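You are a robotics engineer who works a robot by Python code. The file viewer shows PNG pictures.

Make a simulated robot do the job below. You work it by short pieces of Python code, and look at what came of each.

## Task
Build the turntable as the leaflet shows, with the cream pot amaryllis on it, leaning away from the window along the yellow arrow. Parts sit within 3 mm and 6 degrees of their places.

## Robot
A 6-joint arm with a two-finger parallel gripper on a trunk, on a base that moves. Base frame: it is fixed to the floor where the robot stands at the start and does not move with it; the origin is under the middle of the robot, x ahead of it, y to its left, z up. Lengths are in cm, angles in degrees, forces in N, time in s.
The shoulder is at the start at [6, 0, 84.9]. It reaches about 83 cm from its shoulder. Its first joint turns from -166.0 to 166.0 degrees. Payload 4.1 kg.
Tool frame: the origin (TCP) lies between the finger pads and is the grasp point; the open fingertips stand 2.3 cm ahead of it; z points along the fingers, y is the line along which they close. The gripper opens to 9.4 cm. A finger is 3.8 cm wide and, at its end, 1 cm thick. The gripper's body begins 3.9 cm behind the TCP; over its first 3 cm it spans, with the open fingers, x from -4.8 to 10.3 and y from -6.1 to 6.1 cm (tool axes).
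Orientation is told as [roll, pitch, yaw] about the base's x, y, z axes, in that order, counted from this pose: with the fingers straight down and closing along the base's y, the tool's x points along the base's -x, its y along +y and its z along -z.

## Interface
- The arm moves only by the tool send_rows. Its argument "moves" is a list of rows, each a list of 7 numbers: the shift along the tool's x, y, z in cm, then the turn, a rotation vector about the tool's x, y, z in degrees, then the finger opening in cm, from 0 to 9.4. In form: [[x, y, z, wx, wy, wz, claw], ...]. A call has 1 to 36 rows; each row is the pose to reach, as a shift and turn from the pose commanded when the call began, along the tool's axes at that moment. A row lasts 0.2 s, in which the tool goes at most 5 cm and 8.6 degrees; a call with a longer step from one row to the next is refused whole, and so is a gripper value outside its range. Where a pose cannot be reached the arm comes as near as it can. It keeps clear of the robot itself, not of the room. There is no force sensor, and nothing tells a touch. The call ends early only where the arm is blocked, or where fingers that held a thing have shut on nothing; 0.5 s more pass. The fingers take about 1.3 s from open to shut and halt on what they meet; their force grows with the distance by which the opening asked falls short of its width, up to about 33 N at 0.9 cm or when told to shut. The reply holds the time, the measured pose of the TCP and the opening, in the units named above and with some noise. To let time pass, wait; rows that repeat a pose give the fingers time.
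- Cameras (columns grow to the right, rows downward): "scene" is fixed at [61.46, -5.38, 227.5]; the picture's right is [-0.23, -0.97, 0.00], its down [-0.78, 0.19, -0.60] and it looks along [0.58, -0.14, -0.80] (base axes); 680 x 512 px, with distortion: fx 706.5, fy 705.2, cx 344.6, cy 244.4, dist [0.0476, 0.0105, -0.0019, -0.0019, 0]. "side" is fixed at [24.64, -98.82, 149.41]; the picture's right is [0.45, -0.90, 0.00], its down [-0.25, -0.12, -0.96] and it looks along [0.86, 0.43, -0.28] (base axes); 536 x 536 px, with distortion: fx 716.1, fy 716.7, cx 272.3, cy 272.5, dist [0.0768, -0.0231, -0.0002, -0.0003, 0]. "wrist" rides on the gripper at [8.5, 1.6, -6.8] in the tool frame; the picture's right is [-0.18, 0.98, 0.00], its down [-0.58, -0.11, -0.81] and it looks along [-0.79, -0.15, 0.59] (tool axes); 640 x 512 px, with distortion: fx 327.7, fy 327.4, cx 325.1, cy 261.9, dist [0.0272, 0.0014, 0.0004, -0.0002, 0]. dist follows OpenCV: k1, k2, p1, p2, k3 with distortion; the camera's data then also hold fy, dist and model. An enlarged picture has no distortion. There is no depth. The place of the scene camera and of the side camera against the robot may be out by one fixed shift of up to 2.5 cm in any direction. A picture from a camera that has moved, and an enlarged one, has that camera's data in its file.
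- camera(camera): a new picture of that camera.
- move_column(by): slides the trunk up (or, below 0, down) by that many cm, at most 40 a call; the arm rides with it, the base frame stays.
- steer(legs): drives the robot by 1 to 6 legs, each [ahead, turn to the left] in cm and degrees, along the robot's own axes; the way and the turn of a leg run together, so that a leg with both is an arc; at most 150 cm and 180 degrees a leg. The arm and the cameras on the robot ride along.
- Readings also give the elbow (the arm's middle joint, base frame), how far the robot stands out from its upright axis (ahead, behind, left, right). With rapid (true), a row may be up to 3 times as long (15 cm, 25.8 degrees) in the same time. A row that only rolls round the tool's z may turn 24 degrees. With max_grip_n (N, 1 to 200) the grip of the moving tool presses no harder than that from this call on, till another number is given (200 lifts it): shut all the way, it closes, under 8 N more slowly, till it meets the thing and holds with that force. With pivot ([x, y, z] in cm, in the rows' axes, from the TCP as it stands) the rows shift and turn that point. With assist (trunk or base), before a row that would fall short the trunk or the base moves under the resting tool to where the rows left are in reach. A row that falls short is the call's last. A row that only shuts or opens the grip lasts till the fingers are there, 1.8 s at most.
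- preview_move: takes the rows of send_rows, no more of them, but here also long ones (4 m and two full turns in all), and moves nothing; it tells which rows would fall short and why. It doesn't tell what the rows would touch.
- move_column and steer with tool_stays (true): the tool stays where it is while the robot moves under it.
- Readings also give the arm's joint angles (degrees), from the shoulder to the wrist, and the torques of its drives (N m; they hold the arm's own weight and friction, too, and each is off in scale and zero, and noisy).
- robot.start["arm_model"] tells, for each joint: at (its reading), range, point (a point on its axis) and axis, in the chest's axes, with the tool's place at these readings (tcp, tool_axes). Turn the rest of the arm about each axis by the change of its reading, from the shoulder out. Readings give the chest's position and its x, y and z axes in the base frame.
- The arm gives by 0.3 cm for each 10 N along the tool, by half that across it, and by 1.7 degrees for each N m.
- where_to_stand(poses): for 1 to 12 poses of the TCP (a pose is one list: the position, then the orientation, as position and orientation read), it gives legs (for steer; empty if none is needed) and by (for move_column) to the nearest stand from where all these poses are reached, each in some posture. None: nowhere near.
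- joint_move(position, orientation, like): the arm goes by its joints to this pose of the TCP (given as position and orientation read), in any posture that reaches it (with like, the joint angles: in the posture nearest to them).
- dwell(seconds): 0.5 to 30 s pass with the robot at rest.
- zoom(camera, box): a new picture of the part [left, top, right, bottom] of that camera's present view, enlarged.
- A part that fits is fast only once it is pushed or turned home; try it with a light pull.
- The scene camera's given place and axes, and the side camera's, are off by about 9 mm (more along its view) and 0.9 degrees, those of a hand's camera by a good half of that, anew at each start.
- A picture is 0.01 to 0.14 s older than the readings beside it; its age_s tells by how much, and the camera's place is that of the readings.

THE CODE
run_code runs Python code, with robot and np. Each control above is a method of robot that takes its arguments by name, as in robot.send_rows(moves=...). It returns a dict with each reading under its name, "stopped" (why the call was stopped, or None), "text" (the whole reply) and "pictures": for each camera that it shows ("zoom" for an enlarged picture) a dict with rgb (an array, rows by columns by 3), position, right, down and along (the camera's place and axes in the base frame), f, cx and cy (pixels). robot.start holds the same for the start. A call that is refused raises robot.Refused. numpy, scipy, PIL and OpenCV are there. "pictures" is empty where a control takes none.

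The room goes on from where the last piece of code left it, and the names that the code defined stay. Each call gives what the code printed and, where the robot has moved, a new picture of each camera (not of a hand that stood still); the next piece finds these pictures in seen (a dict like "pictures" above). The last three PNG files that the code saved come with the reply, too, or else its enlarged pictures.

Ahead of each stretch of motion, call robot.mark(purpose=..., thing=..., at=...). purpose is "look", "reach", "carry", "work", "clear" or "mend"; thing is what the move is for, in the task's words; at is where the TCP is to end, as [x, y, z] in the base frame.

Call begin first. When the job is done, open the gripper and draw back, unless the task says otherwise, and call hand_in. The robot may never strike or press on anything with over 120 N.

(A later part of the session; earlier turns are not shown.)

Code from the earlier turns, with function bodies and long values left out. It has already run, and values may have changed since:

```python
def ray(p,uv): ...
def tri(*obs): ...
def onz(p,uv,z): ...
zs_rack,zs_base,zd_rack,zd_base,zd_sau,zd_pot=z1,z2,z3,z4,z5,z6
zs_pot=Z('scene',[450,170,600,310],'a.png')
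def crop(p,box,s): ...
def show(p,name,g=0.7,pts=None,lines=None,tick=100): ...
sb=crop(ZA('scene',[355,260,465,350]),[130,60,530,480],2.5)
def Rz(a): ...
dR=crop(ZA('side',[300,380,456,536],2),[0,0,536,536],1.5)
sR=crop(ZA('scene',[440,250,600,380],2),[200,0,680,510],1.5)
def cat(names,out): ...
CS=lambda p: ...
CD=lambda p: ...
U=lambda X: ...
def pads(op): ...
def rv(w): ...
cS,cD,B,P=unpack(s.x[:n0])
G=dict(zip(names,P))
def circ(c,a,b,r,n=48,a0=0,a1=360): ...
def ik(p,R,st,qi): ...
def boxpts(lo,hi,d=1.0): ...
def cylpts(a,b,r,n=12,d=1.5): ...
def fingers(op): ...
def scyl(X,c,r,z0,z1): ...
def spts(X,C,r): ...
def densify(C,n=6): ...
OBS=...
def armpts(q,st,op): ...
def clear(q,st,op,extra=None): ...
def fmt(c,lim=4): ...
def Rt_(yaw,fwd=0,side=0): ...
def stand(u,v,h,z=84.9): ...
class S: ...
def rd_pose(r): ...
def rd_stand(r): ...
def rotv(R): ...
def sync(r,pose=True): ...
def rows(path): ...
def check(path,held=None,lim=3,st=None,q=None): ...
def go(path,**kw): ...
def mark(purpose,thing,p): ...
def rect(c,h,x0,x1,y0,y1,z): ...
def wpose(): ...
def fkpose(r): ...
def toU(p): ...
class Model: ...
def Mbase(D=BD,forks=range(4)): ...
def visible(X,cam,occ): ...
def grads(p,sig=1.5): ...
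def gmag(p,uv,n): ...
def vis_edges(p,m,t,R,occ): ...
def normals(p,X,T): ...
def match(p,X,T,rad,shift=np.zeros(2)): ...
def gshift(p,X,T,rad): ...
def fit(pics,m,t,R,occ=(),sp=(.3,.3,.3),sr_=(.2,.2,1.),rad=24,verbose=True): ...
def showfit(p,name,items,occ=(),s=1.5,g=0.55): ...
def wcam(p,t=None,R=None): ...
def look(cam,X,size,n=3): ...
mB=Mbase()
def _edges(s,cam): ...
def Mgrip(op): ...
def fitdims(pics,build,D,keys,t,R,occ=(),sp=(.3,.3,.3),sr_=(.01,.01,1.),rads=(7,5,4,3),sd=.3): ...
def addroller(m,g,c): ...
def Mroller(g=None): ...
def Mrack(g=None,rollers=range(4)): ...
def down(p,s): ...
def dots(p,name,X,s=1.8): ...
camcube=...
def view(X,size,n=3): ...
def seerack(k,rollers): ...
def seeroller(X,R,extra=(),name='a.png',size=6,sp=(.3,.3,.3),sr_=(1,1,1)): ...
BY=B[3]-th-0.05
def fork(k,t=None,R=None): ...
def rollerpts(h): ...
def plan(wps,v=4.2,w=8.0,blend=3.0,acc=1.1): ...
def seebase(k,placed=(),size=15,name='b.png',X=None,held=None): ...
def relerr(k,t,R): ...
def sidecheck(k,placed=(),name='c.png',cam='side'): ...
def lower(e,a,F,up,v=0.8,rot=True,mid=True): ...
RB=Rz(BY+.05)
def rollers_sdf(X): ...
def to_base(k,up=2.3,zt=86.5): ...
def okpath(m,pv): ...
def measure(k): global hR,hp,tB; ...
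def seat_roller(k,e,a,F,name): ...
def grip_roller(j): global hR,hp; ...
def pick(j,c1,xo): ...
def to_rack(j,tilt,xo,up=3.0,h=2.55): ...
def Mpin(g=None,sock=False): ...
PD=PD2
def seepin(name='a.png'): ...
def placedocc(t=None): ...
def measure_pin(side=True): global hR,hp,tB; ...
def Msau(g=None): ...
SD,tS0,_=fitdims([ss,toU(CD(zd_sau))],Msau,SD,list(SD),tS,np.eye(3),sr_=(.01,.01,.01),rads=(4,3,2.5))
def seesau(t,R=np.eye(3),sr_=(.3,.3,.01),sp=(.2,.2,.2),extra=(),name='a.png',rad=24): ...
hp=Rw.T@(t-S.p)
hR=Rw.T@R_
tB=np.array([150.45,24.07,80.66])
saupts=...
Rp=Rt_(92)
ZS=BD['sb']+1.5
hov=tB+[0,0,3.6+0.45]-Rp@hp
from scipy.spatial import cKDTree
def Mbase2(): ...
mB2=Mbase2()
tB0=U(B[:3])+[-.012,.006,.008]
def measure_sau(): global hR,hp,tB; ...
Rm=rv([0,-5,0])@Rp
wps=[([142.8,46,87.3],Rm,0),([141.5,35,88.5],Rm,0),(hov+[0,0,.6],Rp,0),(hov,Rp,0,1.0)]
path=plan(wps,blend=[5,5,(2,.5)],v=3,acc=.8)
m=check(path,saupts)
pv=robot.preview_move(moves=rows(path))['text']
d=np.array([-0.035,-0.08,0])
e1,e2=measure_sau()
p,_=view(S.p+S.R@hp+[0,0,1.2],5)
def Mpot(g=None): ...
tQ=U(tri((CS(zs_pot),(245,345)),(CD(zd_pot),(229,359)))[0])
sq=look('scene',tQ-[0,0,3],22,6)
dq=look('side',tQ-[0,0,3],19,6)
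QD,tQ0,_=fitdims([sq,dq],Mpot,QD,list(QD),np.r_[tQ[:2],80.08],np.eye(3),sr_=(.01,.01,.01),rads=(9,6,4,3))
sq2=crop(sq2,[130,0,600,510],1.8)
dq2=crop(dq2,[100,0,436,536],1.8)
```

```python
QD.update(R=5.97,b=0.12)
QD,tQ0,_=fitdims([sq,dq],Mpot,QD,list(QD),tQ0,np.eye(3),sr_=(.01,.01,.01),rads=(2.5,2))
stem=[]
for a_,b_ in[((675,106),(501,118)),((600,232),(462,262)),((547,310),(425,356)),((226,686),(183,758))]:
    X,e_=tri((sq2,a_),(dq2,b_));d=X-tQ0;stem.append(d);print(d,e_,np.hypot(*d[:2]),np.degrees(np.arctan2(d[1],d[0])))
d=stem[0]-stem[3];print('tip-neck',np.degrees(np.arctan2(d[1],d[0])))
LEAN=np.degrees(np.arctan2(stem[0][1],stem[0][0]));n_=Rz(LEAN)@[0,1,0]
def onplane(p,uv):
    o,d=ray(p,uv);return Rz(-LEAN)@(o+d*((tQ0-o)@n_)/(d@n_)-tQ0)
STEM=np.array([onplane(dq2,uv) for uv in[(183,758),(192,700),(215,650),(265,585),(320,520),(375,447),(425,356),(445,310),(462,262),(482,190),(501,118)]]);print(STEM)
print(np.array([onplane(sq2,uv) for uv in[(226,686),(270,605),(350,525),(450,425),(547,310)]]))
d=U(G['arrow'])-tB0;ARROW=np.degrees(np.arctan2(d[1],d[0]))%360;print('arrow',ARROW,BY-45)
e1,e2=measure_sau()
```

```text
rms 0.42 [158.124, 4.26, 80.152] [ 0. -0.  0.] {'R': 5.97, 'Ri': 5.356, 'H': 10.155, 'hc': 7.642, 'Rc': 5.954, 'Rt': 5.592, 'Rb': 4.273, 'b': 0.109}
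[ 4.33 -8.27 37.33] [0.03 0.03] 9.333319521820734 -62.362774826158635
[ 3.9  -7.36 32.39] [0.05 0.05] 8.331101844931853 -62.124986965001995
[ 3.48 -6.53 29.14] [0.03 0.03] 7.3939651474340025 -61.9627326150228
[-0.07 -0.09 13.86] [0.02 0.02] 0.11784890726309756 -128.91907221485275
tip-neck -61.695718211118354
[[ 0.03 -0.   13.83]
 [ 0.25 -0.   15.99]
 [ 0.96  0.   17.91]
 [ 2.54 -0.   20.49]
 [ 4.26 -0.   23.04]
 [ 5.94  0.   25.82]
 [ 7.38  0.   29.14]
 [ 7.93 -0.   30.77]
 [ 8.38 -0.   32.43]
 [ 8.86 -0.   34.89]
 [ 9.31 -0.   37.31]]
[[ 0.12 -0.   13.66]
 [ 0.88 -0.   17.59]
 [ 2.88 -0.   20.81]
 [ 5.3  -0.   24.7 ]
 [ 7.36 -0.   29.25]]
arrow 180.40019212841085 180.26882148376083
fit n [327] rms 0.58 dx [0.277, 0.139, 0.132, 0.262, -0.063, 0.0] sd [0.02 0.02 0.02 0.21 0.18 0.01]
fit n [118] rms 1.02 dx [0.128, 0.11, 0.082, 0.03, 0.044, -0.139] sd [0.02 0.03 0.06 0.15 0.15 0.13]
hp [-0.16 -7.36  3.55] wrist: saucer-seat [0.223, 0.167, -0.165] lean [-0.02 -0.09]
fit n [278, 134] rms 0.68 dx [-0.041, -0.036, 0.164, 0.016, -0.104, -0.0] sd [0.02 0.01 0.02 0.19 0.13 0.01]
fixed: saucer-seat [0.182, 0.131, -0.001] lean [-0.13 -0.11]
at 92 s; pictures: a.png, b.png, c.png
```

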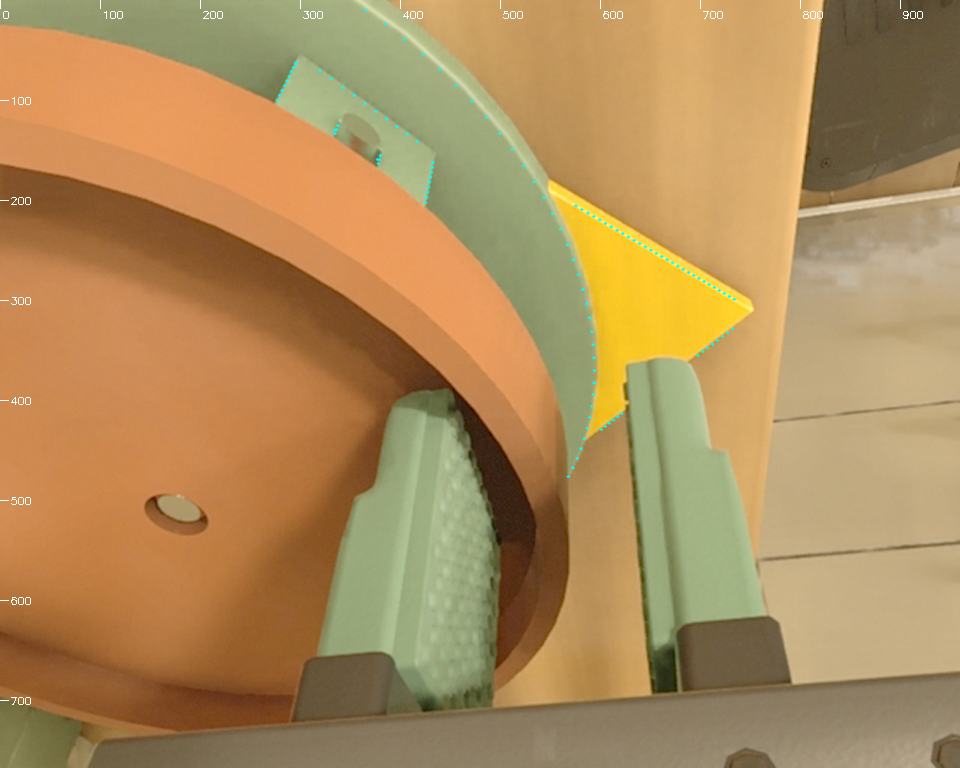

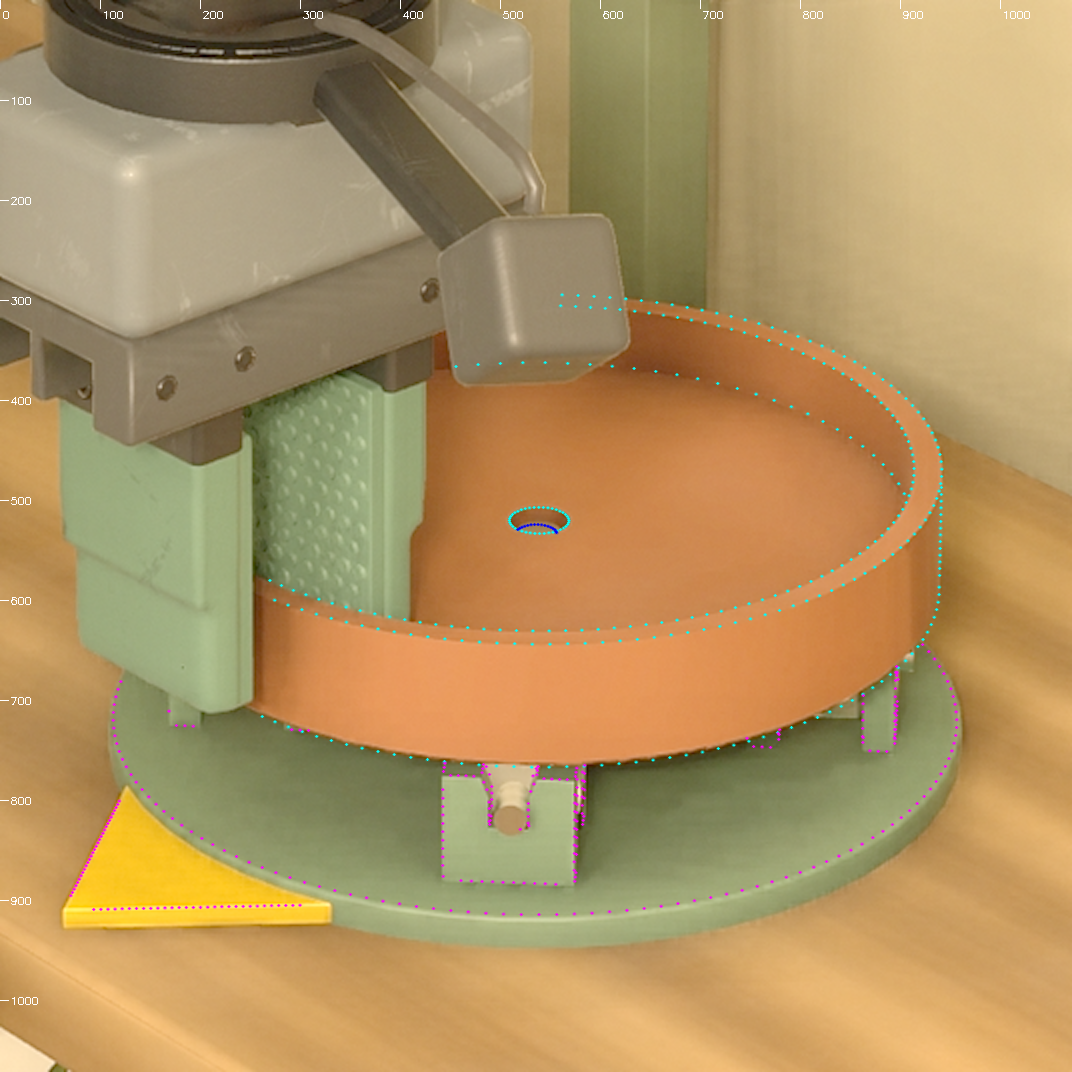

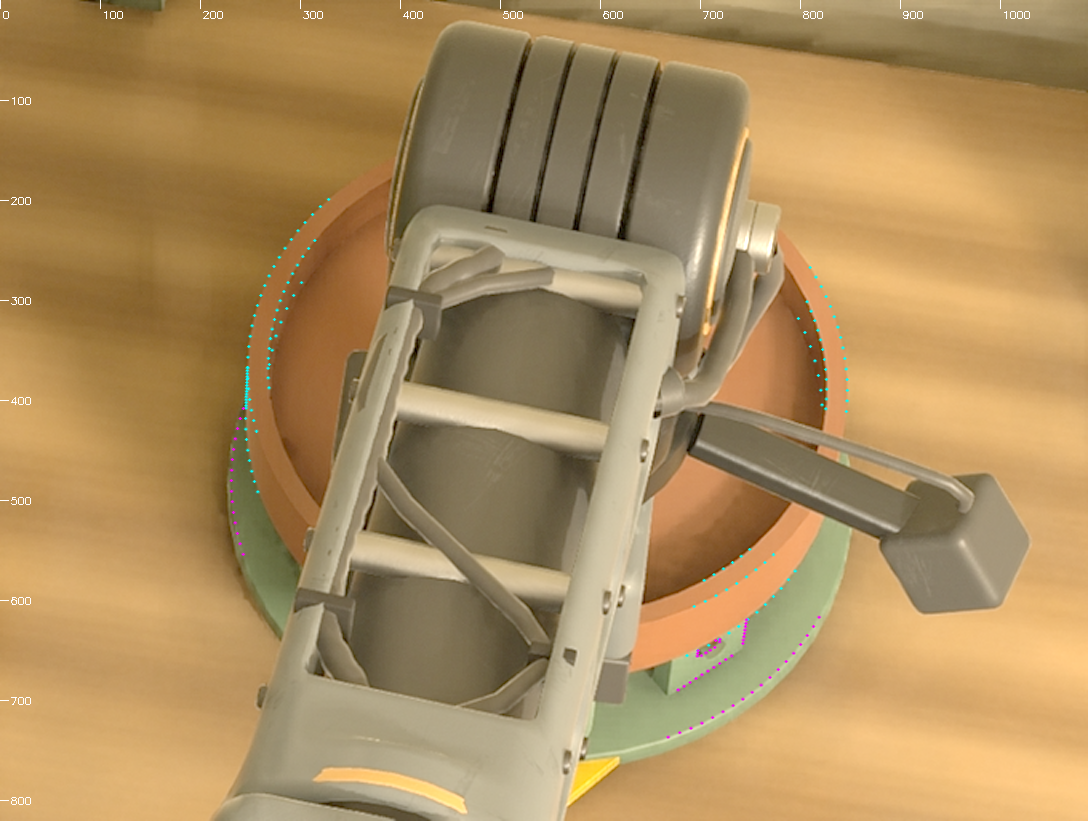

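```python
LEAN=-62.2;ARROW=180.3;TURN=ARROW-360-LEAN
SC=densify(STEM,8);SRad=np.interp(SC[:,2],[13.8,18,29,30.7,32.4,35,37.3],[1.13,1.08,.88,1.4,1.62,1.15,.1])
def f_plant(X):
    r_=np.hypot(X[:,0],X[:,1]);pr=np.array([[2.6,8],[2.72,8.9],[2.55,10],[2.3,11],[2.0,12.2],[2.0,13.3],[1.6,13.85]]);C=densify(pr,8)
    d=np.linalg.norm(np.stack([r_,X[:,2]],1)[:,None]-C[None],axis=2).min(1);ins=(X[:,2]>8)&(X[:,2]<13.85)&(r_<np.interp(X[:,2],pr[:,1],pr[:,0]))
    return np.minimum(np.where(ins,-d,d),spts(X,SC,SRad))
def f_pot(X):
    return np.minimum(scyl(X,[0,0],5.7,0,8.4),np.maximum(scyl(X,[0,0],5.97,7.6,10.155),5.356-np.hypot(X[:,0],X[:,1])))
bodyp=np.vstack([boxpts([-2.65,-4.7,-8.8],[2.65,4.7,-3.9],.5),boxpts([-4.8,-3.7,-9],[-2.7,3.7,-5.5]),cylpts([0,0,-8.8],[0,0,-15],3.7)])
def potgrasp(tl,d):
    """tool pose in a frame with the pot's axis at the origin, fingers pointing along +x, rim gripped at +y"""
    R=Rt_(0,tl);fw=d/np.tan(np.radians(tl));bk=d*np.tan(np.radians(tl));ri=np.sqrt(5.356**2-((fw+bk)/2)**2)
    corner=np.array([(bk-fw)/2,(ri+5.97)/2,QD['H']-d]);return corner-R@[1.9,0,2.3],R,5.97-ri
OBS.pop('pot');OBS.pop('pin');OBS['saucer']=lambda X:scyl(X,tB0[:2],7.5,80,85.8)
for tl in(50,55):
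  pg,Rg0,wd=potgrasp(tl,1.5)
  for psi in(70,80,90,100):
    Rr_=Rz(psi-LEAN);cl={k:(round(f_plant((X@Rg0.T+pg)@Rr_.T).min(),2),round(f_pot((X@Rg0.T+pg)@Rr_.T).min(),2)) for k,X in[('f',fingers(1.8)),('b',bodyp),('c',camcube)]}
    print(tl,psi,round(wd,2),{k:tuple(map(float,v)) for k,v in cl.items()})
    for dz in(0,10,20):
        st=(S.st[0]+[0,0,dz],S.st[1]);out=''
        qi=np.array([50,30,70,50,100,-130.])
        for c,ps_ in[(tQ0,psi),(tQ0+[0,0,7],psi),((tQ0+tB0)/2+[0,0,7],psi+TURN/2),(tB0+[0,0,3.76+2],psi+TURN),(tB0+[0,0,3.76],psi+TURN)]:
            qi,e_=ik(c+Rz(ps_)@pg,Rz(ps_)@Rg0,st,qi);cc=clear(qi,st,1);cc.pop('saucer')
            out+=f' | {qi.round(0).astype(int)[1:]}'+(f' ERR{e_:.1f}' if e_>.01 else '')+' '+fmt(cc,3)
        print('   dz',dz,out)
```

```text
50 70 0.84 {'f': (0.8, 0.25), 'b': (0.63, 1.91), 'c': (8.99, 6.38)}
   dz 0  | [  20   83   46   98 -115]  | [  19   72   47  107 -106]  | [-18 113  33  44 -45]  | [ -6 104 -50  69  82] upper/fore:-1.2 leaflet/fore:-1.7 | [ -6 107 -51  67  85] upper/fore:-1.2 leaflet/fore:-0.5
   dz 10  | [  24   94   45   88 -126]  | [  20   87   45   95 -118]  | [-16 128  48  30 -63]  | [ -3 118 123 -59 -83] upper/fore:-1.2 leaflet/fore:-1.3 | [ -2 120 121 -57 -79] upper/fore:-1.0 leaflet/fore:0.0
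   dz 20  | [  33   99   46   78 -136]  | [  27   96   45   85 -129]  | [  -6  138   85   22 -105]  | [  6 127 112 -51 -63] upper/fore:-0.9 leaflet/fore:-0.9 | [  8 128 109 -49 -59] upper/fore:-1.2 leaflet/fore:0.2
50 80 0.84 {'f': (0.8, 0.25), 'b': (0.57, 1.91), 'c': (8.99, 6.38)}
   dz 0  | [  25   76   42  107 -120]  | [  25   64   46  115 -111] ERR0.1  | [-17 112  42  53 -61]  | [-11 108 -48  62  75] upper/fore:-1.2 leaflet/fore:-0.7 | [-11 111 -50  59  78] upper/fore:-1.0 leaflet/fore:0.5
   dz 10  | [  29   87   40   95 -130]  | [  25   80   42  103 -123]  | [-14 127  54  41 -79]  | [ -8 122 123 -51 -89] upper/fore:-1.2 leaflet/fore:0.0 | [ -6 125 120 -49 -85] upper/fore:-0.8 leaflet/fore:1.2
   dz 20  | [  37   92   40   85 -139]  | [  31   89   40   92 -133]  | [  -5  137   78   33 -108]  | [  2 132 107 -43 -66] upper/fore:-0.8 leaflet/fore:0.8 | [  4 133 103 -42 -60] upper/fore:-0.3 leaflet/fore:2.1
50 90 0.84 {'f': (0.8, 0.25), 'b': (0.52, 1.91), 'c': (8.99, 6.38)}
   dz 0  | [  30   68   39  115 -126]  | [  25   63   43  115 -119] ERR2.3  | [-15 110  47  63 -73]  | [-16 112 -44  54  65] upper/fore:-0.1 leaflet/fore:1.6 | [-15 116 -46  51  68] upper/fore:-0.0 leaflet/fore:1.8
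   dz 10  | [  33   80   36  103 -135]  | [  30   72   38  111 -129]  | [-12 125  56  52 -89]  | [-12 127 123 -43 -97] upper/fore:-0.5 leaflet/fore:1.2 | [-11 129 120 -41 -92] upper/fore:-0.0 leaflet/fore:2.5
   dz 20  | [  41   85   35   92 -143]  | [  35   82   35   99 -138]  | [  -3  135   72   44 -113]  | [ -3 136 101 -35 -68] upper/fore:-0.3 leaflet/body:2.0 | [  0 138  95 -35 -61] upper/fore:1.3
50 100 0.84 {'f': (0.8, 0.25), 'b': (0.46, 1.91), 'c': (8.99, 6.38)}
   dz 0  | [  31   66   35  115 -133] ERR1.9  | [  26   63   39  115 -127] ERR4.4  | [-11 107  50  73 -83]  | [-20 116 -38  46  52] upper/body:1.5 | [-20 119 -40  44  55] upper/fore:2.5
   dz 10  | [  38   72   31  110 -141]  | [  34   67   33  115 -135] ERR0.9  | [ -9 122  56  62 -98]  | [ -17  131  127  -34 -108] upper/body:1.5 | [ -15  133  122  -31 -102] upper/fore:1.5
   dz 20  | [  45   78   29   99 -147]  | [  40   74   30  106 -143]  | [   0  131   66   53 -117]  | [ -7 141  94 -26 -70] upper/fore:0.9 | [ -4 142  85 -26 -60] upper/body:2.9
55 70 0.86 {'f': (0.72, 0.25), 'b': (0.93, 1.44), 'c': (9.06, 6.08)}
   dz 0  | [  21   84   50  100 -116]  | [  20   73   52  107 -107]  | [-20 116  40  40 -52]  | [ -7 106 124 -69 -93] upper/fore:-1.2 leaflet/fore:-0.3 | [ -6 109 123 -67 -90] upper/fore:-0.5 leaflet/fore:1.3
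   dz 10  | [  26   94   49   90 -127]  | [  22   88   49   97 -120]  | [-16 131  61  28 -76]  | [ -3 120 117 -60 -77] upper/fore:-1.1 leaflet/fore:-0.0 | [ -1 122 115 -58 -73] upper/fore:-0.5 leaflet/fore:1.6
   dz 20  | [  35   98   49   81 -138]  | [  28   96   49   87 -131]  | [  -6  141  102   25 -122]  | [  7 128 106 -53 -56] upper/fore:-1.2 leaflet/fore:0.3 | [ 10 129 103 -52 -52] upper/fore:-0.7 leaflet/fore:1.3
55 80 0.86 {'f': (0.72, 0.25), 'b': (0.88, 1.44), 'c': (9.06, 6.08)}
   dz 0  | [  26   76   46  109 -120]  | [  25   66   50  115 -111] ERR0.4  | [-18 115  50  50 -67]  | [-12 111 -55  60  80] upper/fore:-1.1 leaflet/fore:0.4 | [-11 114 -57  58  84] upper/fore:-0.4 leaflet/fore:1.8
   dz 10  | [  31   87   44   98 -131]  | [  27   80   45  105 -124]  | [-15 130  64  41 -88]  | [ -8 125 115 -52 -81] upper/fore:-0.7 leaflet/fore:1.2 | [ -6 127 112 -50 -77] upper/fore:0.5 leaflet/fore:3.0
   dz 20  | [  39   91   43   89 -140]  | [  33   88   43   95 -134]  | [  -5  139   89   36 -120]  | [  3 133  99 -46 -57] upper/fore:0.0 leaflet/fore:1.7 | [  5 134  95 -46 -52] upper/fore:0.1 leaflet/fore:2.7
55 90 0.86 {'f': (0.72, 0.25), 'b': (0.83, 1.44), 'c': (9.06, 6.08)}
   dz 0  | [  30   69   43  115 -126] ERR0.6  | [  25   65   47  115 -118] ERR2.8  | [-15 113  54  62 -79]  | [-17 115 -52  52  72] upper/fore:-0.0 leaflet/fore:2.0 | [-16 119 -54  50  75] upper/fore:0.3
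   dz 10  | [  35   79   39  106 -136]  | [  32   72   41  114 -129]  | [-12 127  64  52 -97]  | [-13 129 114 -42 -87] upper/fore:-0.0 leaflet/fore:2.7 | [-11 132 110 -41 -82] upper/fore:1.7
   dz 20  | [  43   83   37   96 -144]  | [  37   81   38  103 -138]  | [  -2  137   80   46 -121]  | [ -2 138  90 -38 -57] upper/body:1.2 | [  1 140  85 -38 -50] upper/fore:2.1
55 100 0.86 {'f': (0.72, 0.25), 'b': (0.78, 1.44), 'c': (9.06, 6.08)}
   dz 0  | [  31   68   38  115 -133] ERR2.7  | [  26   64   43  115 -126] ERR5.1  | [-12 110  56  72 -87]  | [-21 119 -46  43  60] upper/body:2.3 | [-21 122 -48  41  63] upper/fore:2.9
   dz 10  | [  40   71   34  113 -140]  | [  34   69   37  115 -135] ERR1.7  | [  -8  124   62   63 -103]  | [-17 133 115 -32 -96] upper/fore:1.7 | [-16 136 109 -31 -89] upper/fore:2.8
   dz 20  | [  48   75   32  103 -147]  | [  42   73   33  110 -143]  | [   1  133   72   56 -123]  | [ -6 143  80 -30 -55] upper/body:2.3 | [ -3 144  72 -31 -47]
at 92 s; pictures: none, as the robot has not moved
```

```python
for tl in(52,56):
  pg,Rg0,wd=potgrasp(tl,1.5)
  for psi in(104,108,112,116):
    Rr_=Rz(psi-LEAN);print(tl,psi,round(f_plant((bodyp@Rg0.T+pg)@Rr_.T).min(),2))
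    for dz in(14,17,20):
        st=(S.st[0]+[0,0,dz],S.st[1]);out=''
        qi=np.array([50,30,70,50,100,-130.])
        for c,ps_ in[(tQ0+[0,0,2.3],psi),(tQ0*.3+tB0*.7+[0,0,6.5],psi+TURN*.75),(tB0+[0,0,3.76+2],psi+TURN),(tB0+[0,0,3.76],psi+TURN)]:
            qi,e_=ik(c+Rz(ps_)@pg,Rz(ps_)@Rg0,st,qi);cc=clear(qi,st,1);cc.pop('saucer')
            out+=f' | {qi.round(0).astype(int)[1:]}'+(f' ERR{e_:.1f}' if e_>.01 else '')+' '+fmt(cc,4)
        print('   dz',dz,out)
print('wall from the dado rail',U(tri((CS(sR),(379,257)),(CD(dR),(513,569)))[0]))
o1,d1_=ray(toU(CS(sR)),(500,273));o2,d2_=ray(toU(CD(dR)),(700,677));A=np.array([[d1_[0],-d2_[0]],[d1_[2],-d2_[2]]]);s_=np.linalg.solve(A,(o2-o1)[[0,2]]);print(o1+s_[0]*d1_)
```

```text
52 104 0.56
   dz 14  | [  42   69   30  112 -144]  | [-18 138  65  25 -82]  | [-16 138 112 -25 -94] upper/fore:2.1 | [-13 140 103 -24 -84] upper/fore:2.7
   dz 17  | [  44   71   29  109 -146]  | [-14 141  79  23 -97]  | [-12 141  98 -24 -79] upper/fore:1.8 | [-10 142  88 -23 -68] upper/fore:3.5
   dz 20  | [  46   73   28  105 -148]  | [ -10  144   94   23 -114]  | [ -8 143  83 -24 -63] upper/fore:2.1 | [ -5 145  73 -24 -52] upper/body:3.7
52 108 0.54
   dz 14  | [  44   66   28  115 -146]  | [-17 138  67  30 -87]  | [-17 139 114 -21 -99] upper/fore:3.3 | [-15 141 103 -20 -88] upper/fore:3.4
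   dz 17  | [  45   68   27  111 -148]  | [ -14  141   77   28 -100]  | [-14 142  97 -19 -81] upper/fore:2.7 | [-11 144  84 -19 -68] 
   dz 20  | [  48   70   26  108 -150]  | [ -10  144   90   28 -114]  | [-10 145  78 -20 -61] upper/fore:2.9 | [ -6 146  66 -21 -49] 
52 112 0.52
   dz 14  | [  44   65   25  115 -149] ERR0.6 wall/fore:3.8 | [-16 138  67  35 -92]  | [ -19  140  118  -17 -107] upper/body:3.7 | [-17 142 104 -15 -92] 
   dz 17  | [  47   65   25  114 -151] wall/fore:3.3 | [ -13  141   76   33 -102]  | [-15 143  96 -15 -84] upper/fore:3.7 | [-13 145  79 -15 -66] 
   dz 20  | [  49   67   24  110 -152] wall/fore:3.3 | [  -9  143   86   32 -114]  | [-11 146  71 -16 -58] upper/body:3.7 | [ -8 147  58 -18 -45] ERR0.1 
52 116 0.5
   dz 14  | [  44   64   23  115 -152] ERR1.2 wall/fore:3.3 | [-16 137  67  40 -95]  | [ -20  141  126  -12 -119] upper/body:3.9 | [-18 144 107 -11 -99] 
   dz 17  | [  48   63   22  115 -153] ERR0.3 wall/fore:2.5 | [ -12  140   74   38 -104]  | [-17 145  95 -10 -87] upper/body:3.9 | [-14 146  70 -11 -62] 
   dz 20  | [  51   63   22  113 -155] wall/fore:2.2 | [  -8  142   82   37 -115]  | [-12 147  60 -12 -51] ERR0.0 upper/body:3.9 | [ -9 147  51 -13 -42] ERR0.6 
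56 104 0.82
   dz 14  | [  44   68   32  115 -144]  | [-18 141  79  25 -96]  | [-16 140  98 -26 -81] upper/fore:2.7 | [-13 142  89 -25 -71] 
   dz 17  | [  46   70   31  112 -146]  | [ -14  143   93   25 -111]  | [-12 143  85 -25 -66] upper/fore:3.0 | [ -9 144  76 -26 -56] 
   dz 20  | [  48   71   30  109 -148]  | [ -10  146  107   26 -127]  | [ -8 145  71 -27 -51] upper/body:3.2 | [ -4 146  63 -29 -42] 
56 108 0.81
   dz 14  | [  44   67   30  115 -146] ERR0.7  | [-17 140  78  31 -98]  | [-17 141  97 -21 -83] upper/fore:3.5 | [-15 143  86 -21 -71] 
   dz 17  | [  47   67   29  114 -148]  | [ -14  143   89   30 -111]  | [-14 144  80 -21 -65] upper/fore:3.7 | [-11 146  69 -22 -53] 
   dz 20  | [  50   68   28  111 -150]  | [  -9  145  100   30 -125]  | [ -9 147  64 -23 -47] upper/body:3.9 | [ -5 147  58 -25 -40] ERR0.3 
56 112 0.79
   dz 14  | [  44   66   27  115 -149] ERR1.4  | [ -16  139   76   36 -101]  | [-19 143  97 -16 -86]  | [-17 145  82 -16 -70] 
   dz 17  | [  48   65   26  115 -151] ERR0.5 wall/fore:3.5 | [ -13  142   85   35 -112]  | [-15 146  74 -17 -62]  | [-12 147  61 -18 -49] ERR0.1 
   dz 20  | [  52   65   26  114 -152] wall/fore:3.1 | [  -9  145   95   35 -124]  | [-10 147  58 -19 -46] ERR0.3 upper/body:3.9 | [ -6 147  53 -21 -39] ERR0.9 
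56 116 0.77
   dz 14  | [  44   66   25  115 -152] ERR2.0 wall/fore:3.7 | [ -15  139   75   41 -103]  | [-20 144  98 -11 -90]  | [-18 146  75 -11 -67] 
   dz 17  | [  48   64   24  115 -153] ERR1.2 wall/fore:3.0 | [ -12  142   82   40 -113]  | [-17 147  65 -12 -57]  | [-13 147  55 -14 -47] ERR0.5 
   dz 20  | [  52   63   23  115 -154] ERR0.4 wall/fore:2.3 | [  -8  144   90   39 -123]  | [-11 147  51 -14 -43] ERR0.8 upper/body:3.8 | [ -7 147  45 -17 -35] ERR1.3 
wall from the dado rail [157.45  -8.44  77.82]
[168.18 -17.35  66.24]
at 92 s; pictures: none, as the robot has not moved
```

```python
def armocc(off=np.zeros(3)):
    A=armpts(S.q,S.st,1);arm=Model();X=cKDTree(np.vstack([A['fore'],A['cam'],A['body'],A['upp']])+off);arm.sol.append(lambda Y:X.query(Y,distance_upper_bound=3)[0]-1.1)
    return [(arm,np.zeros(3),np.eye(3)),(Mgrip(S.r['opening']),S.p+off,wpose()[1])]
def fixed_check(tSa,extra=(),pics=True):
    ps=look('side',tB0+[0,0,2.5],20,5);pc=look('scene',tB0+[0,0,2.5],20,5);oc=armocc()+list(extra)
    c2,R2=fit([ps,pc],Msau(),tSa,np.eye(3),oc,sp=(.15,.15,.05),sr_=(.5,.5,.01),rad=0)
    tb,Rb=fit([ps,pc],mB,tB0,RB,oc+[(Msau(),c2,R2)]+placedocc(tB0),sp=(.15,.15,.005),sr_=(.05,.05,.5),rad=0)
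    print('base moved',(tb-tB0).round(3).tolist(),'saucer-base',(c2-tb-[0,0,ZS]).round(3).tolist(),'lean',np.degrees(R2[:2,2]))
    fixed_check.p=(ps,pc)
    return c2,tb
tSa,tb=fixed_check(tB0+[.18,.13,ZS])
p,Rw=view(S.p+S.R@hp+[0,0,1.2],5);c=S.p+Rw@hp
show(crop(p,[200,160,440,352],4),'c.png',.6,lines=[circ(c+[0,0,1.19],[1,0,0],[0,1,0],.553),circ(c+[0,0,1.03],[1,0,0],[0,1,0],.378)])
```

```text
fit n [273, 143] rms 0.65 dx [0.001, -0.004, 0.001, 0.068, -0.139, 0.0] sd [0.02 0.01 0.02 0.18 0.13 0.01]
fit n [250, 60] rms 0.81 dx [0.01, 0.0, -0.001, 0.011, -0.014, -0.128] sd [0.02 0.02 0.   0.05 0.05 0.18]
base moved [0.01, 0.0, -0.001] saucer-base [0.17, 0.126, 0.002] lean [-0.14 -0.07]
at 92 s; pictures: c.png
```

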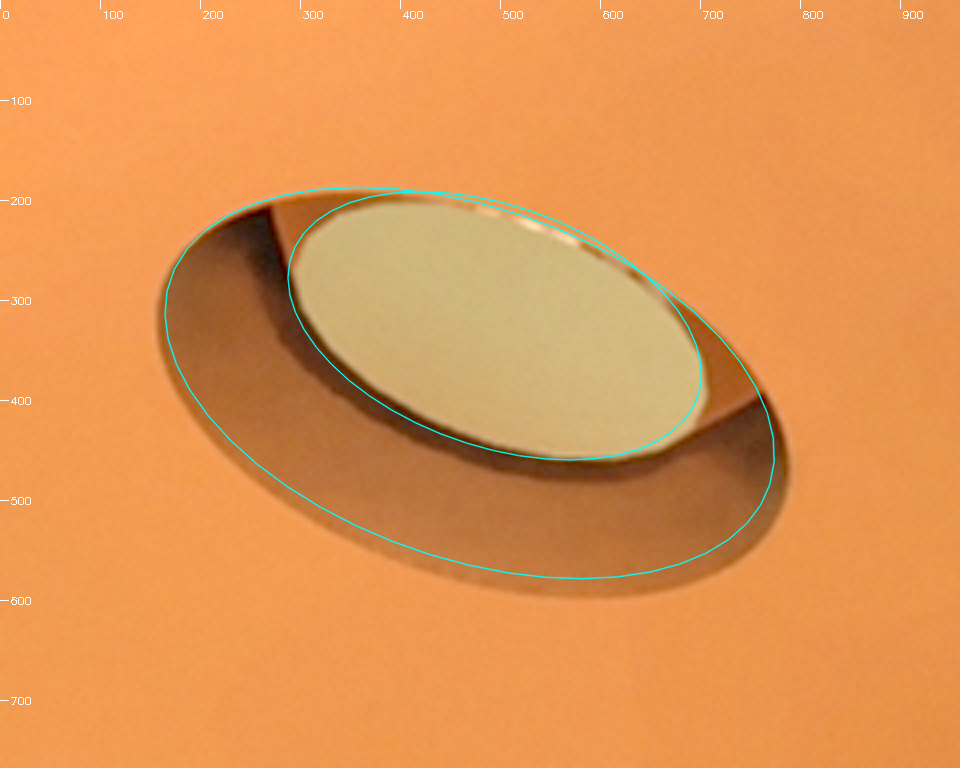

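```python
p1=S.p+[0,0,.3];p2=p1+S.R@[0.95,0.02,0]
mark('mend','saucer',p2)
r=go(plan([(p1,S.R,2.6),(p1+S.R@[0.25,0,0],S.R,1.75),(p2,S.R,1.75)],v=.3,acc=.4,blend=.08))
tSa,tb=fixed_check(tB0+[.03,.05,ZS])
showfit(fixed_check.p[0],'b.png',[(Msau(),tSa,np.eye(3)),(mB,tb,RB)],armocc()+placedocc(tB0),2)
```

```text
t 93.2 stopped None at [143.17  22.85  87.04] err [-0.17  0.1   0.03] [ 0.1  0.1 -0.2] open 1.74 q [ 18.8 -12.9 118.2   0.1  74.8 -97.1] chest [107.48  24.06  78.87] tq [0.21, -5.94, 0.16, -7.08, -0.11, -0.08, -0.07]
fit n [264, 140] rms 0.65 dx [0.009, -0.057, 0.017, 0.152, -0.058, -0.0] sd [0.02 0.01 0.02 0.19 0.14 0.01]
fit n [258, 49] rms 0.85 dx [-0.004, 0.011, -0.001, 0.01, -0.015, -0.016] sd [0.02 0.02 0.   0.05 0.05 0.18]
base moved [-0.004, 0.011, -0.001] saucer-base [0.042, -0.018, 0.018] lean [-0.06 -0.15]
at 93 s; pictures: scene, wrist, side, b.png
```

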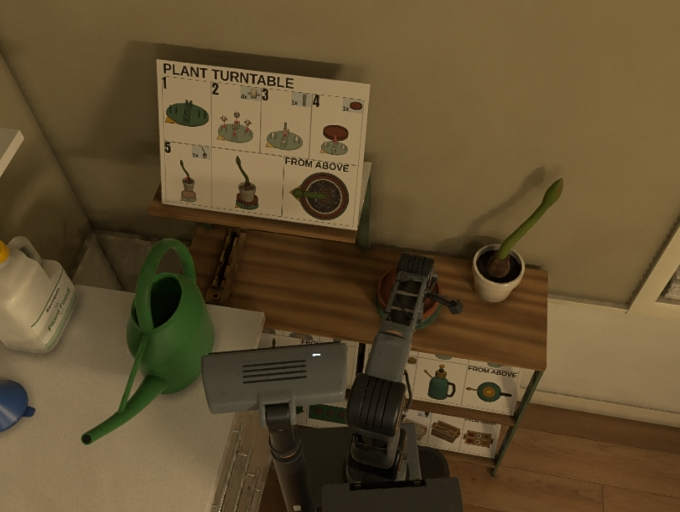

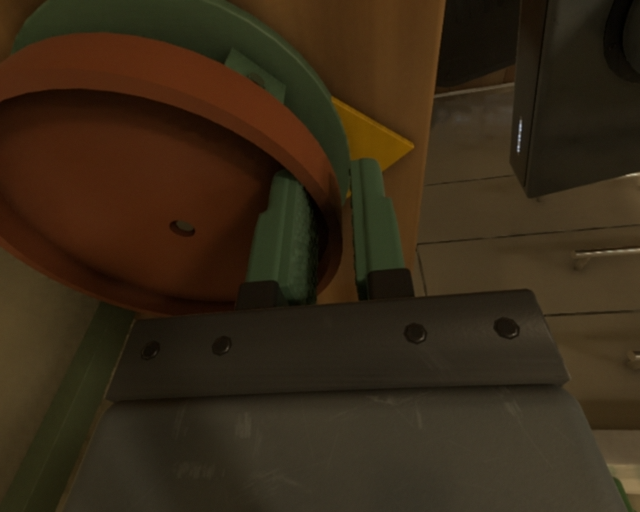

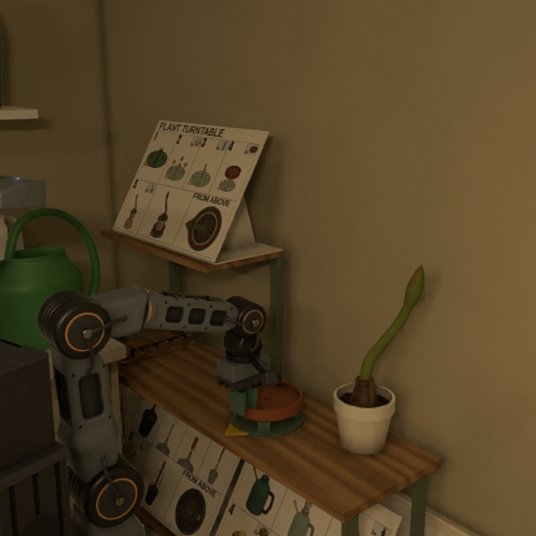

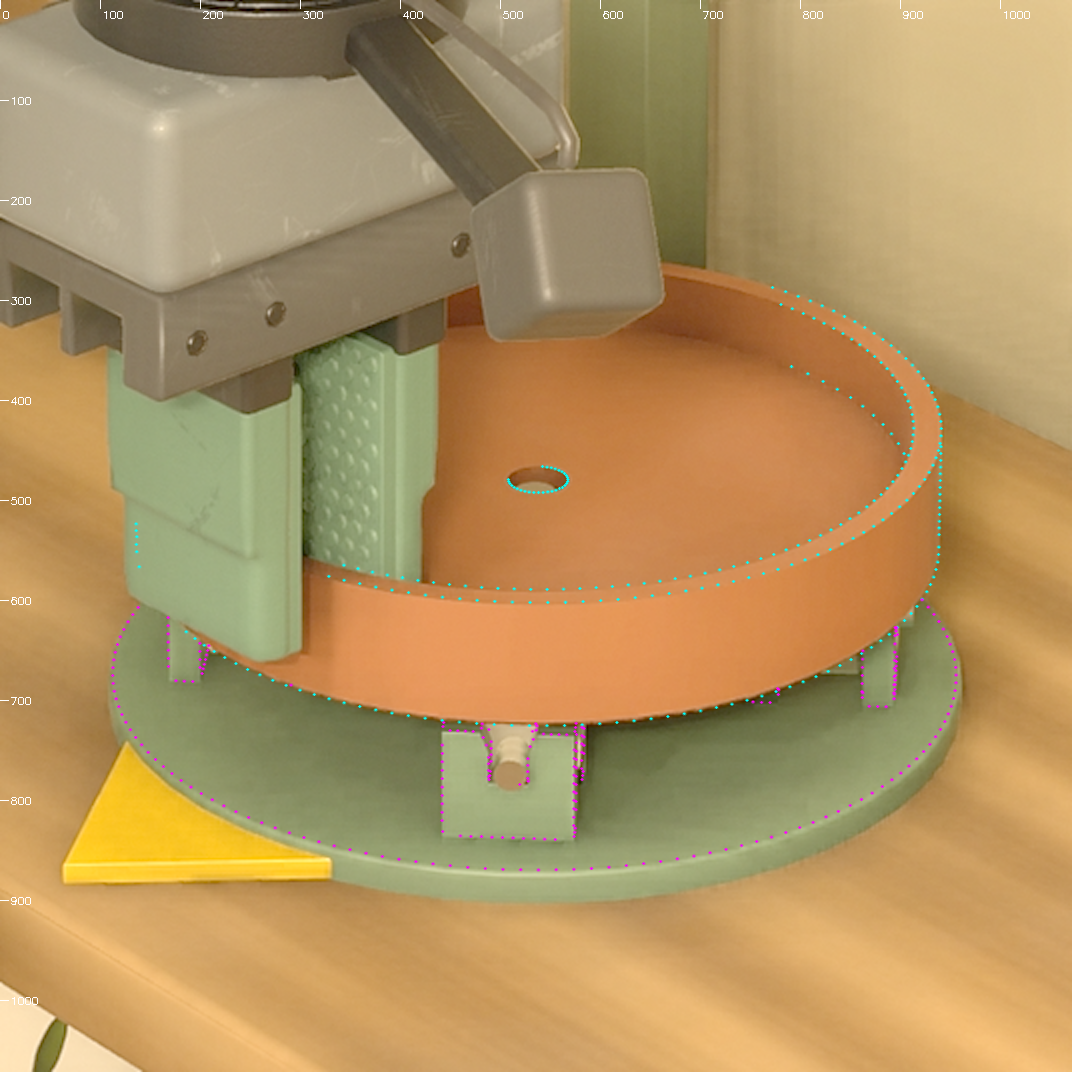

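```python
z0=S.st[0][2]
mark('clear','saucer',S.p+[0,0,17]);r=robot.move_column(by=17);sync(r,False);S.p=S.p+[0,0,S.st[0][2]-z0];print(r['stopped'],r['time'],S.st,rd_pose(r)[0]-S.p,r['opening'])
Rq=Rz(LEAN)
OBS['plant']=lambda X:f_plant((X-tQ0)@Rq);OBS['pot']=lambda X:f_pot((X-tQ0)@Rq)
TL=53;PSI=107;pg,Rg0,wd=potgrasp(TL,1.5);Rg=Rz(PSI)@Rg0;tQ=tQ0+[0.1,0,-.1];g=tQ+Rz(PSI)@pg;back=Rz(PSI)@[-1,0,0]
pre=g+[0,0,2.4]+back*1.6;print(g,pre)
wps=[([146.0,8,99.5],Rt_(100,33),1.9),(pre+Rz(PSI)@[0,2.0,1.2],Rt_(PSI-1,TL-2),1.9),(pre,Rg,1.9,1.5)]
path=plan(wps,blend=[6,2]);m=check(path,lim=4);pv=robot.preview_move(moves=rows(path))['text'];print(pv)
def potpose(c,ps_): return (c+Rz(ps_)@pg,Rz(ps_)@Rg0,0.0)
seatQ=tB0+[0,0,ZS+SD['fl']]
full=path[2::3]+[path[-1],potpose(tQ,PSI),potpose(tQ+[0,0,2],PSI),potpose(tQ+[-1,2,7],PSI-20),potpose((tQ+tB0)/2+[0,0,7],PSI+TURN/2),potpose(seatQ+[0,0,2.2],PSI+TURN),potpose(seatQ,PSI+TURN)]
print(robot.preview_move(moves=rows(full))['text'])
tSa,tb=fixed_check(tB0+[.03,0,ZS])
```

```text
None 95.9 (array([107.59,  24.  ,  95.9 ]), np.float64(13.71030384060236)) [-0.14  0.01 -0.07] 1.73
[153.     2.39  91.61] [153.46   0.86  94.01]
11 rows; ikerr 0.0 qmin [  20.  -12.   64.    1.   75. -148.] qmax [ 56.  48. 118.  28. 114. -99.] wall/fore@10:4.0 plant/body@10:1.1 pot/fing@10:0.8
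every row is in reach
every row is in reach
fit n [489, 379] rms 0.58 dx [-0.002, -0.014, -0.003, 0.025, -0.162, 0.0] sd [0.01 0.01 0.01 0.1  0.1  0.01]
fit n [257, 143] rms 0.74 dx [0.007, -0.014, -0.0, 0.009, -0.007, -0.266] sd [0.02 0.02 0.   0.05 0.05 0.17]
base moved [0.007, -0.014, -0.0] saucer-base [0.021, -0.0, -0.003] lean [-0.16 -0.03]
at 96 s; pictures: scene, wrist, side, 738_zoom.png, 739_zoom.png, 740_zoom.png
```

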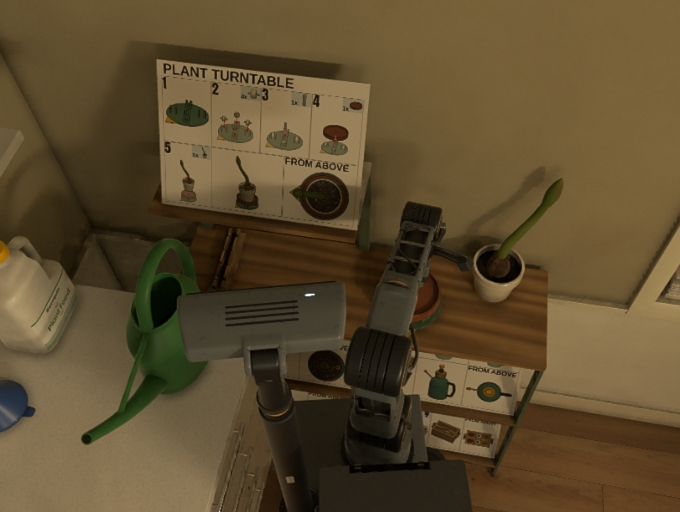

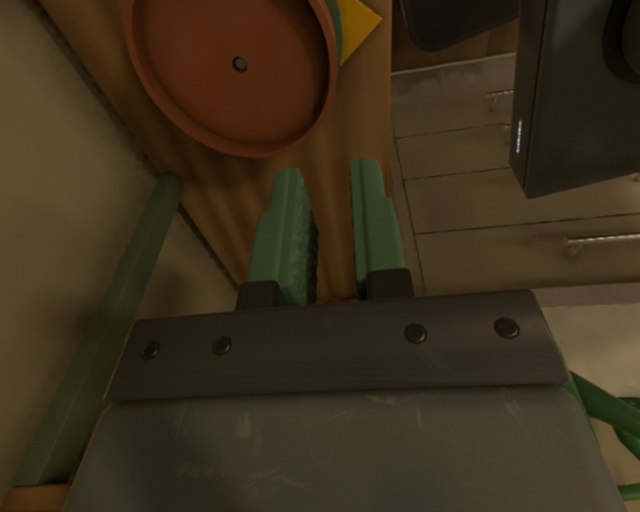

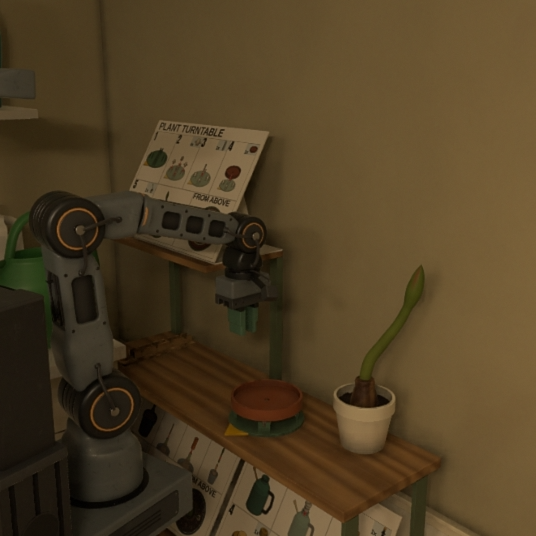

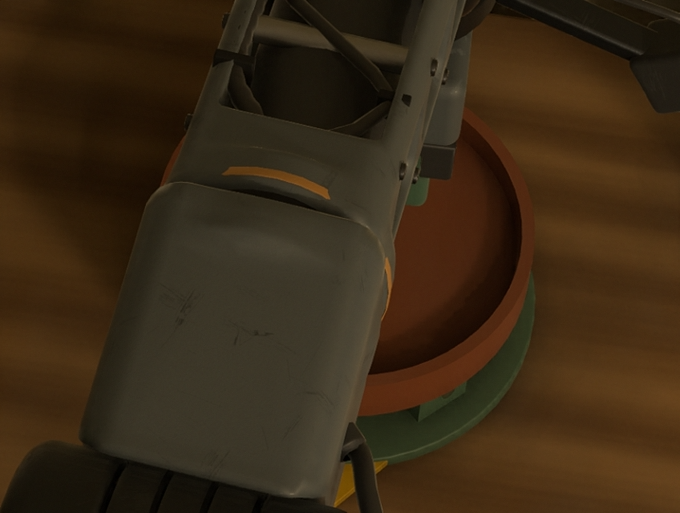

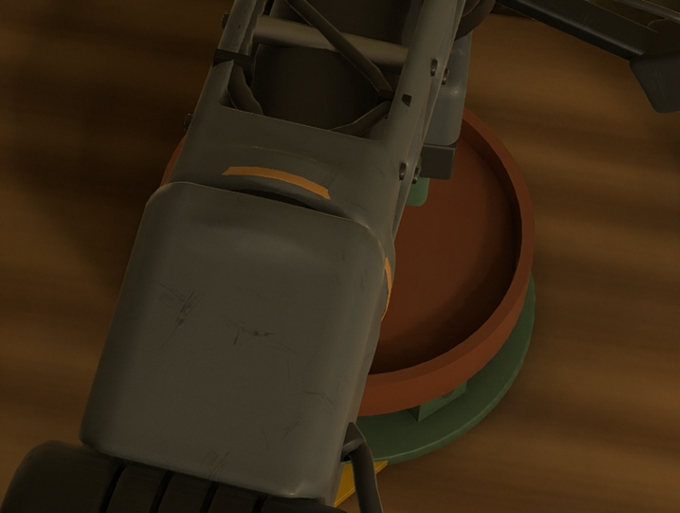

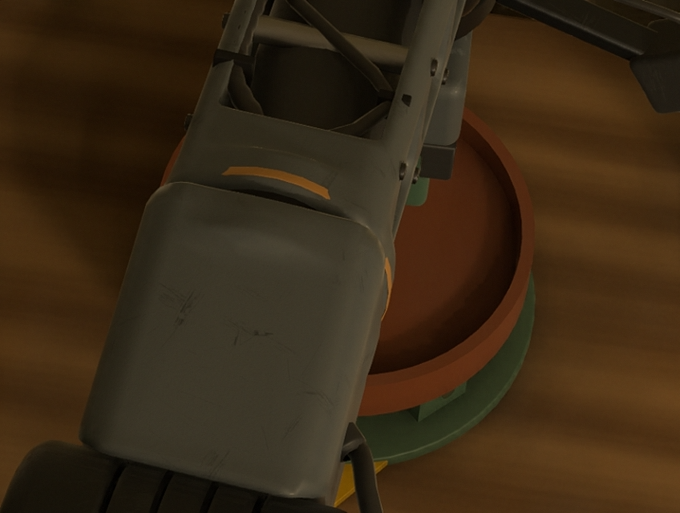

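```python
out_=Rz(PSI)@[0,1,0];pre=g+[0,0,2.2]+back*1.2+out_*0.25
wps=[([146.0,8,99.5],Rt_(100,33),1.75),(pre+out_*2.0+[0,0,0.9],Rt_(PSI-1,TL-2),1.75),(pre,Rg,1.75,1.2)]
path=plan(wps,blend=[6,1.6],acc=.9);m=check(path,lim=4);pv=robot.preview_move(moves=rows(path))['text'];assert pv.startswith('every') and m['plant'][0]>.8
mark('reach','cream pot amaryllis',g);r=go(path)
def Mplant():
    m=Mpot()
    for i in range(0,6):
        a_,b_=STEM[i],STEM[i+1];m.cyl(a_,b_,1.25,False)
    return m
mQ=Mplant()
def seepot(t,R,sr_=(.3,.3,.01),sp=(.25,.25,.25),rad=24,extra=()):
    p,Rw=view(t+R@[0,0,8.5],22);oc=[(Mgrip(S.r['opening']),S.p,Rw)]+list(extra)
    t,R=fit([p],mQ,t,R,oc,sp=sp,sr_=sr_,rad=rad);showfit(p,'a.png',[(mQ,t,R)],oc,1.7);seepot.p=p;return t,R
t,R_=seepot(tQ,Rq);print(t,t-tQ0)
Rw=wpose()[1];off=tQ0-t
for cam,nm in(('side','b.png'),('scene','c.png')):
    p=look(cam,tQ0+[-3,-1,12],19,3);H,W=p['rgb'].shape[:2];show(crop(p,[0,0,W,H],1.8),nm,.55,lines=[l@Rw.T+S.p+off for l in pads(r['opening'])])
```

```text
12 rows; ikerr 0.0 qmin [  20.  -12.   66.    1.   75. -149.] qmax [ 56.  47. 118.  27. 113. -99.] plant/body@11:1.1 pot/fing@11:0.6
t 98.8 stopped None at [152.99   1.24  93.67] err [-0.11  0.08 -0.14] [-0.01 -0.32 -0.3 ] open 1.73 q [  54.5   47.1   66.2   27.6  112.2 -148.1] chest [107.6  24.   95.9] tq [-0.55, -18.01, -0.05, -6.33, 0.5, 0.85, 0.01]
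fit n [204] rms 0.75 dx [0.197, -0.243, 0.1, 0.104, 0.157, 0.0] sd [0.03 0.06 0.01 0.13 0.12 0.01]
[158.42   4.02  80.15] [ 0.3  -0.24 -0.  ]
at 99 s; pictures: scene, wrist, side, a.png, b.png, c.png
```

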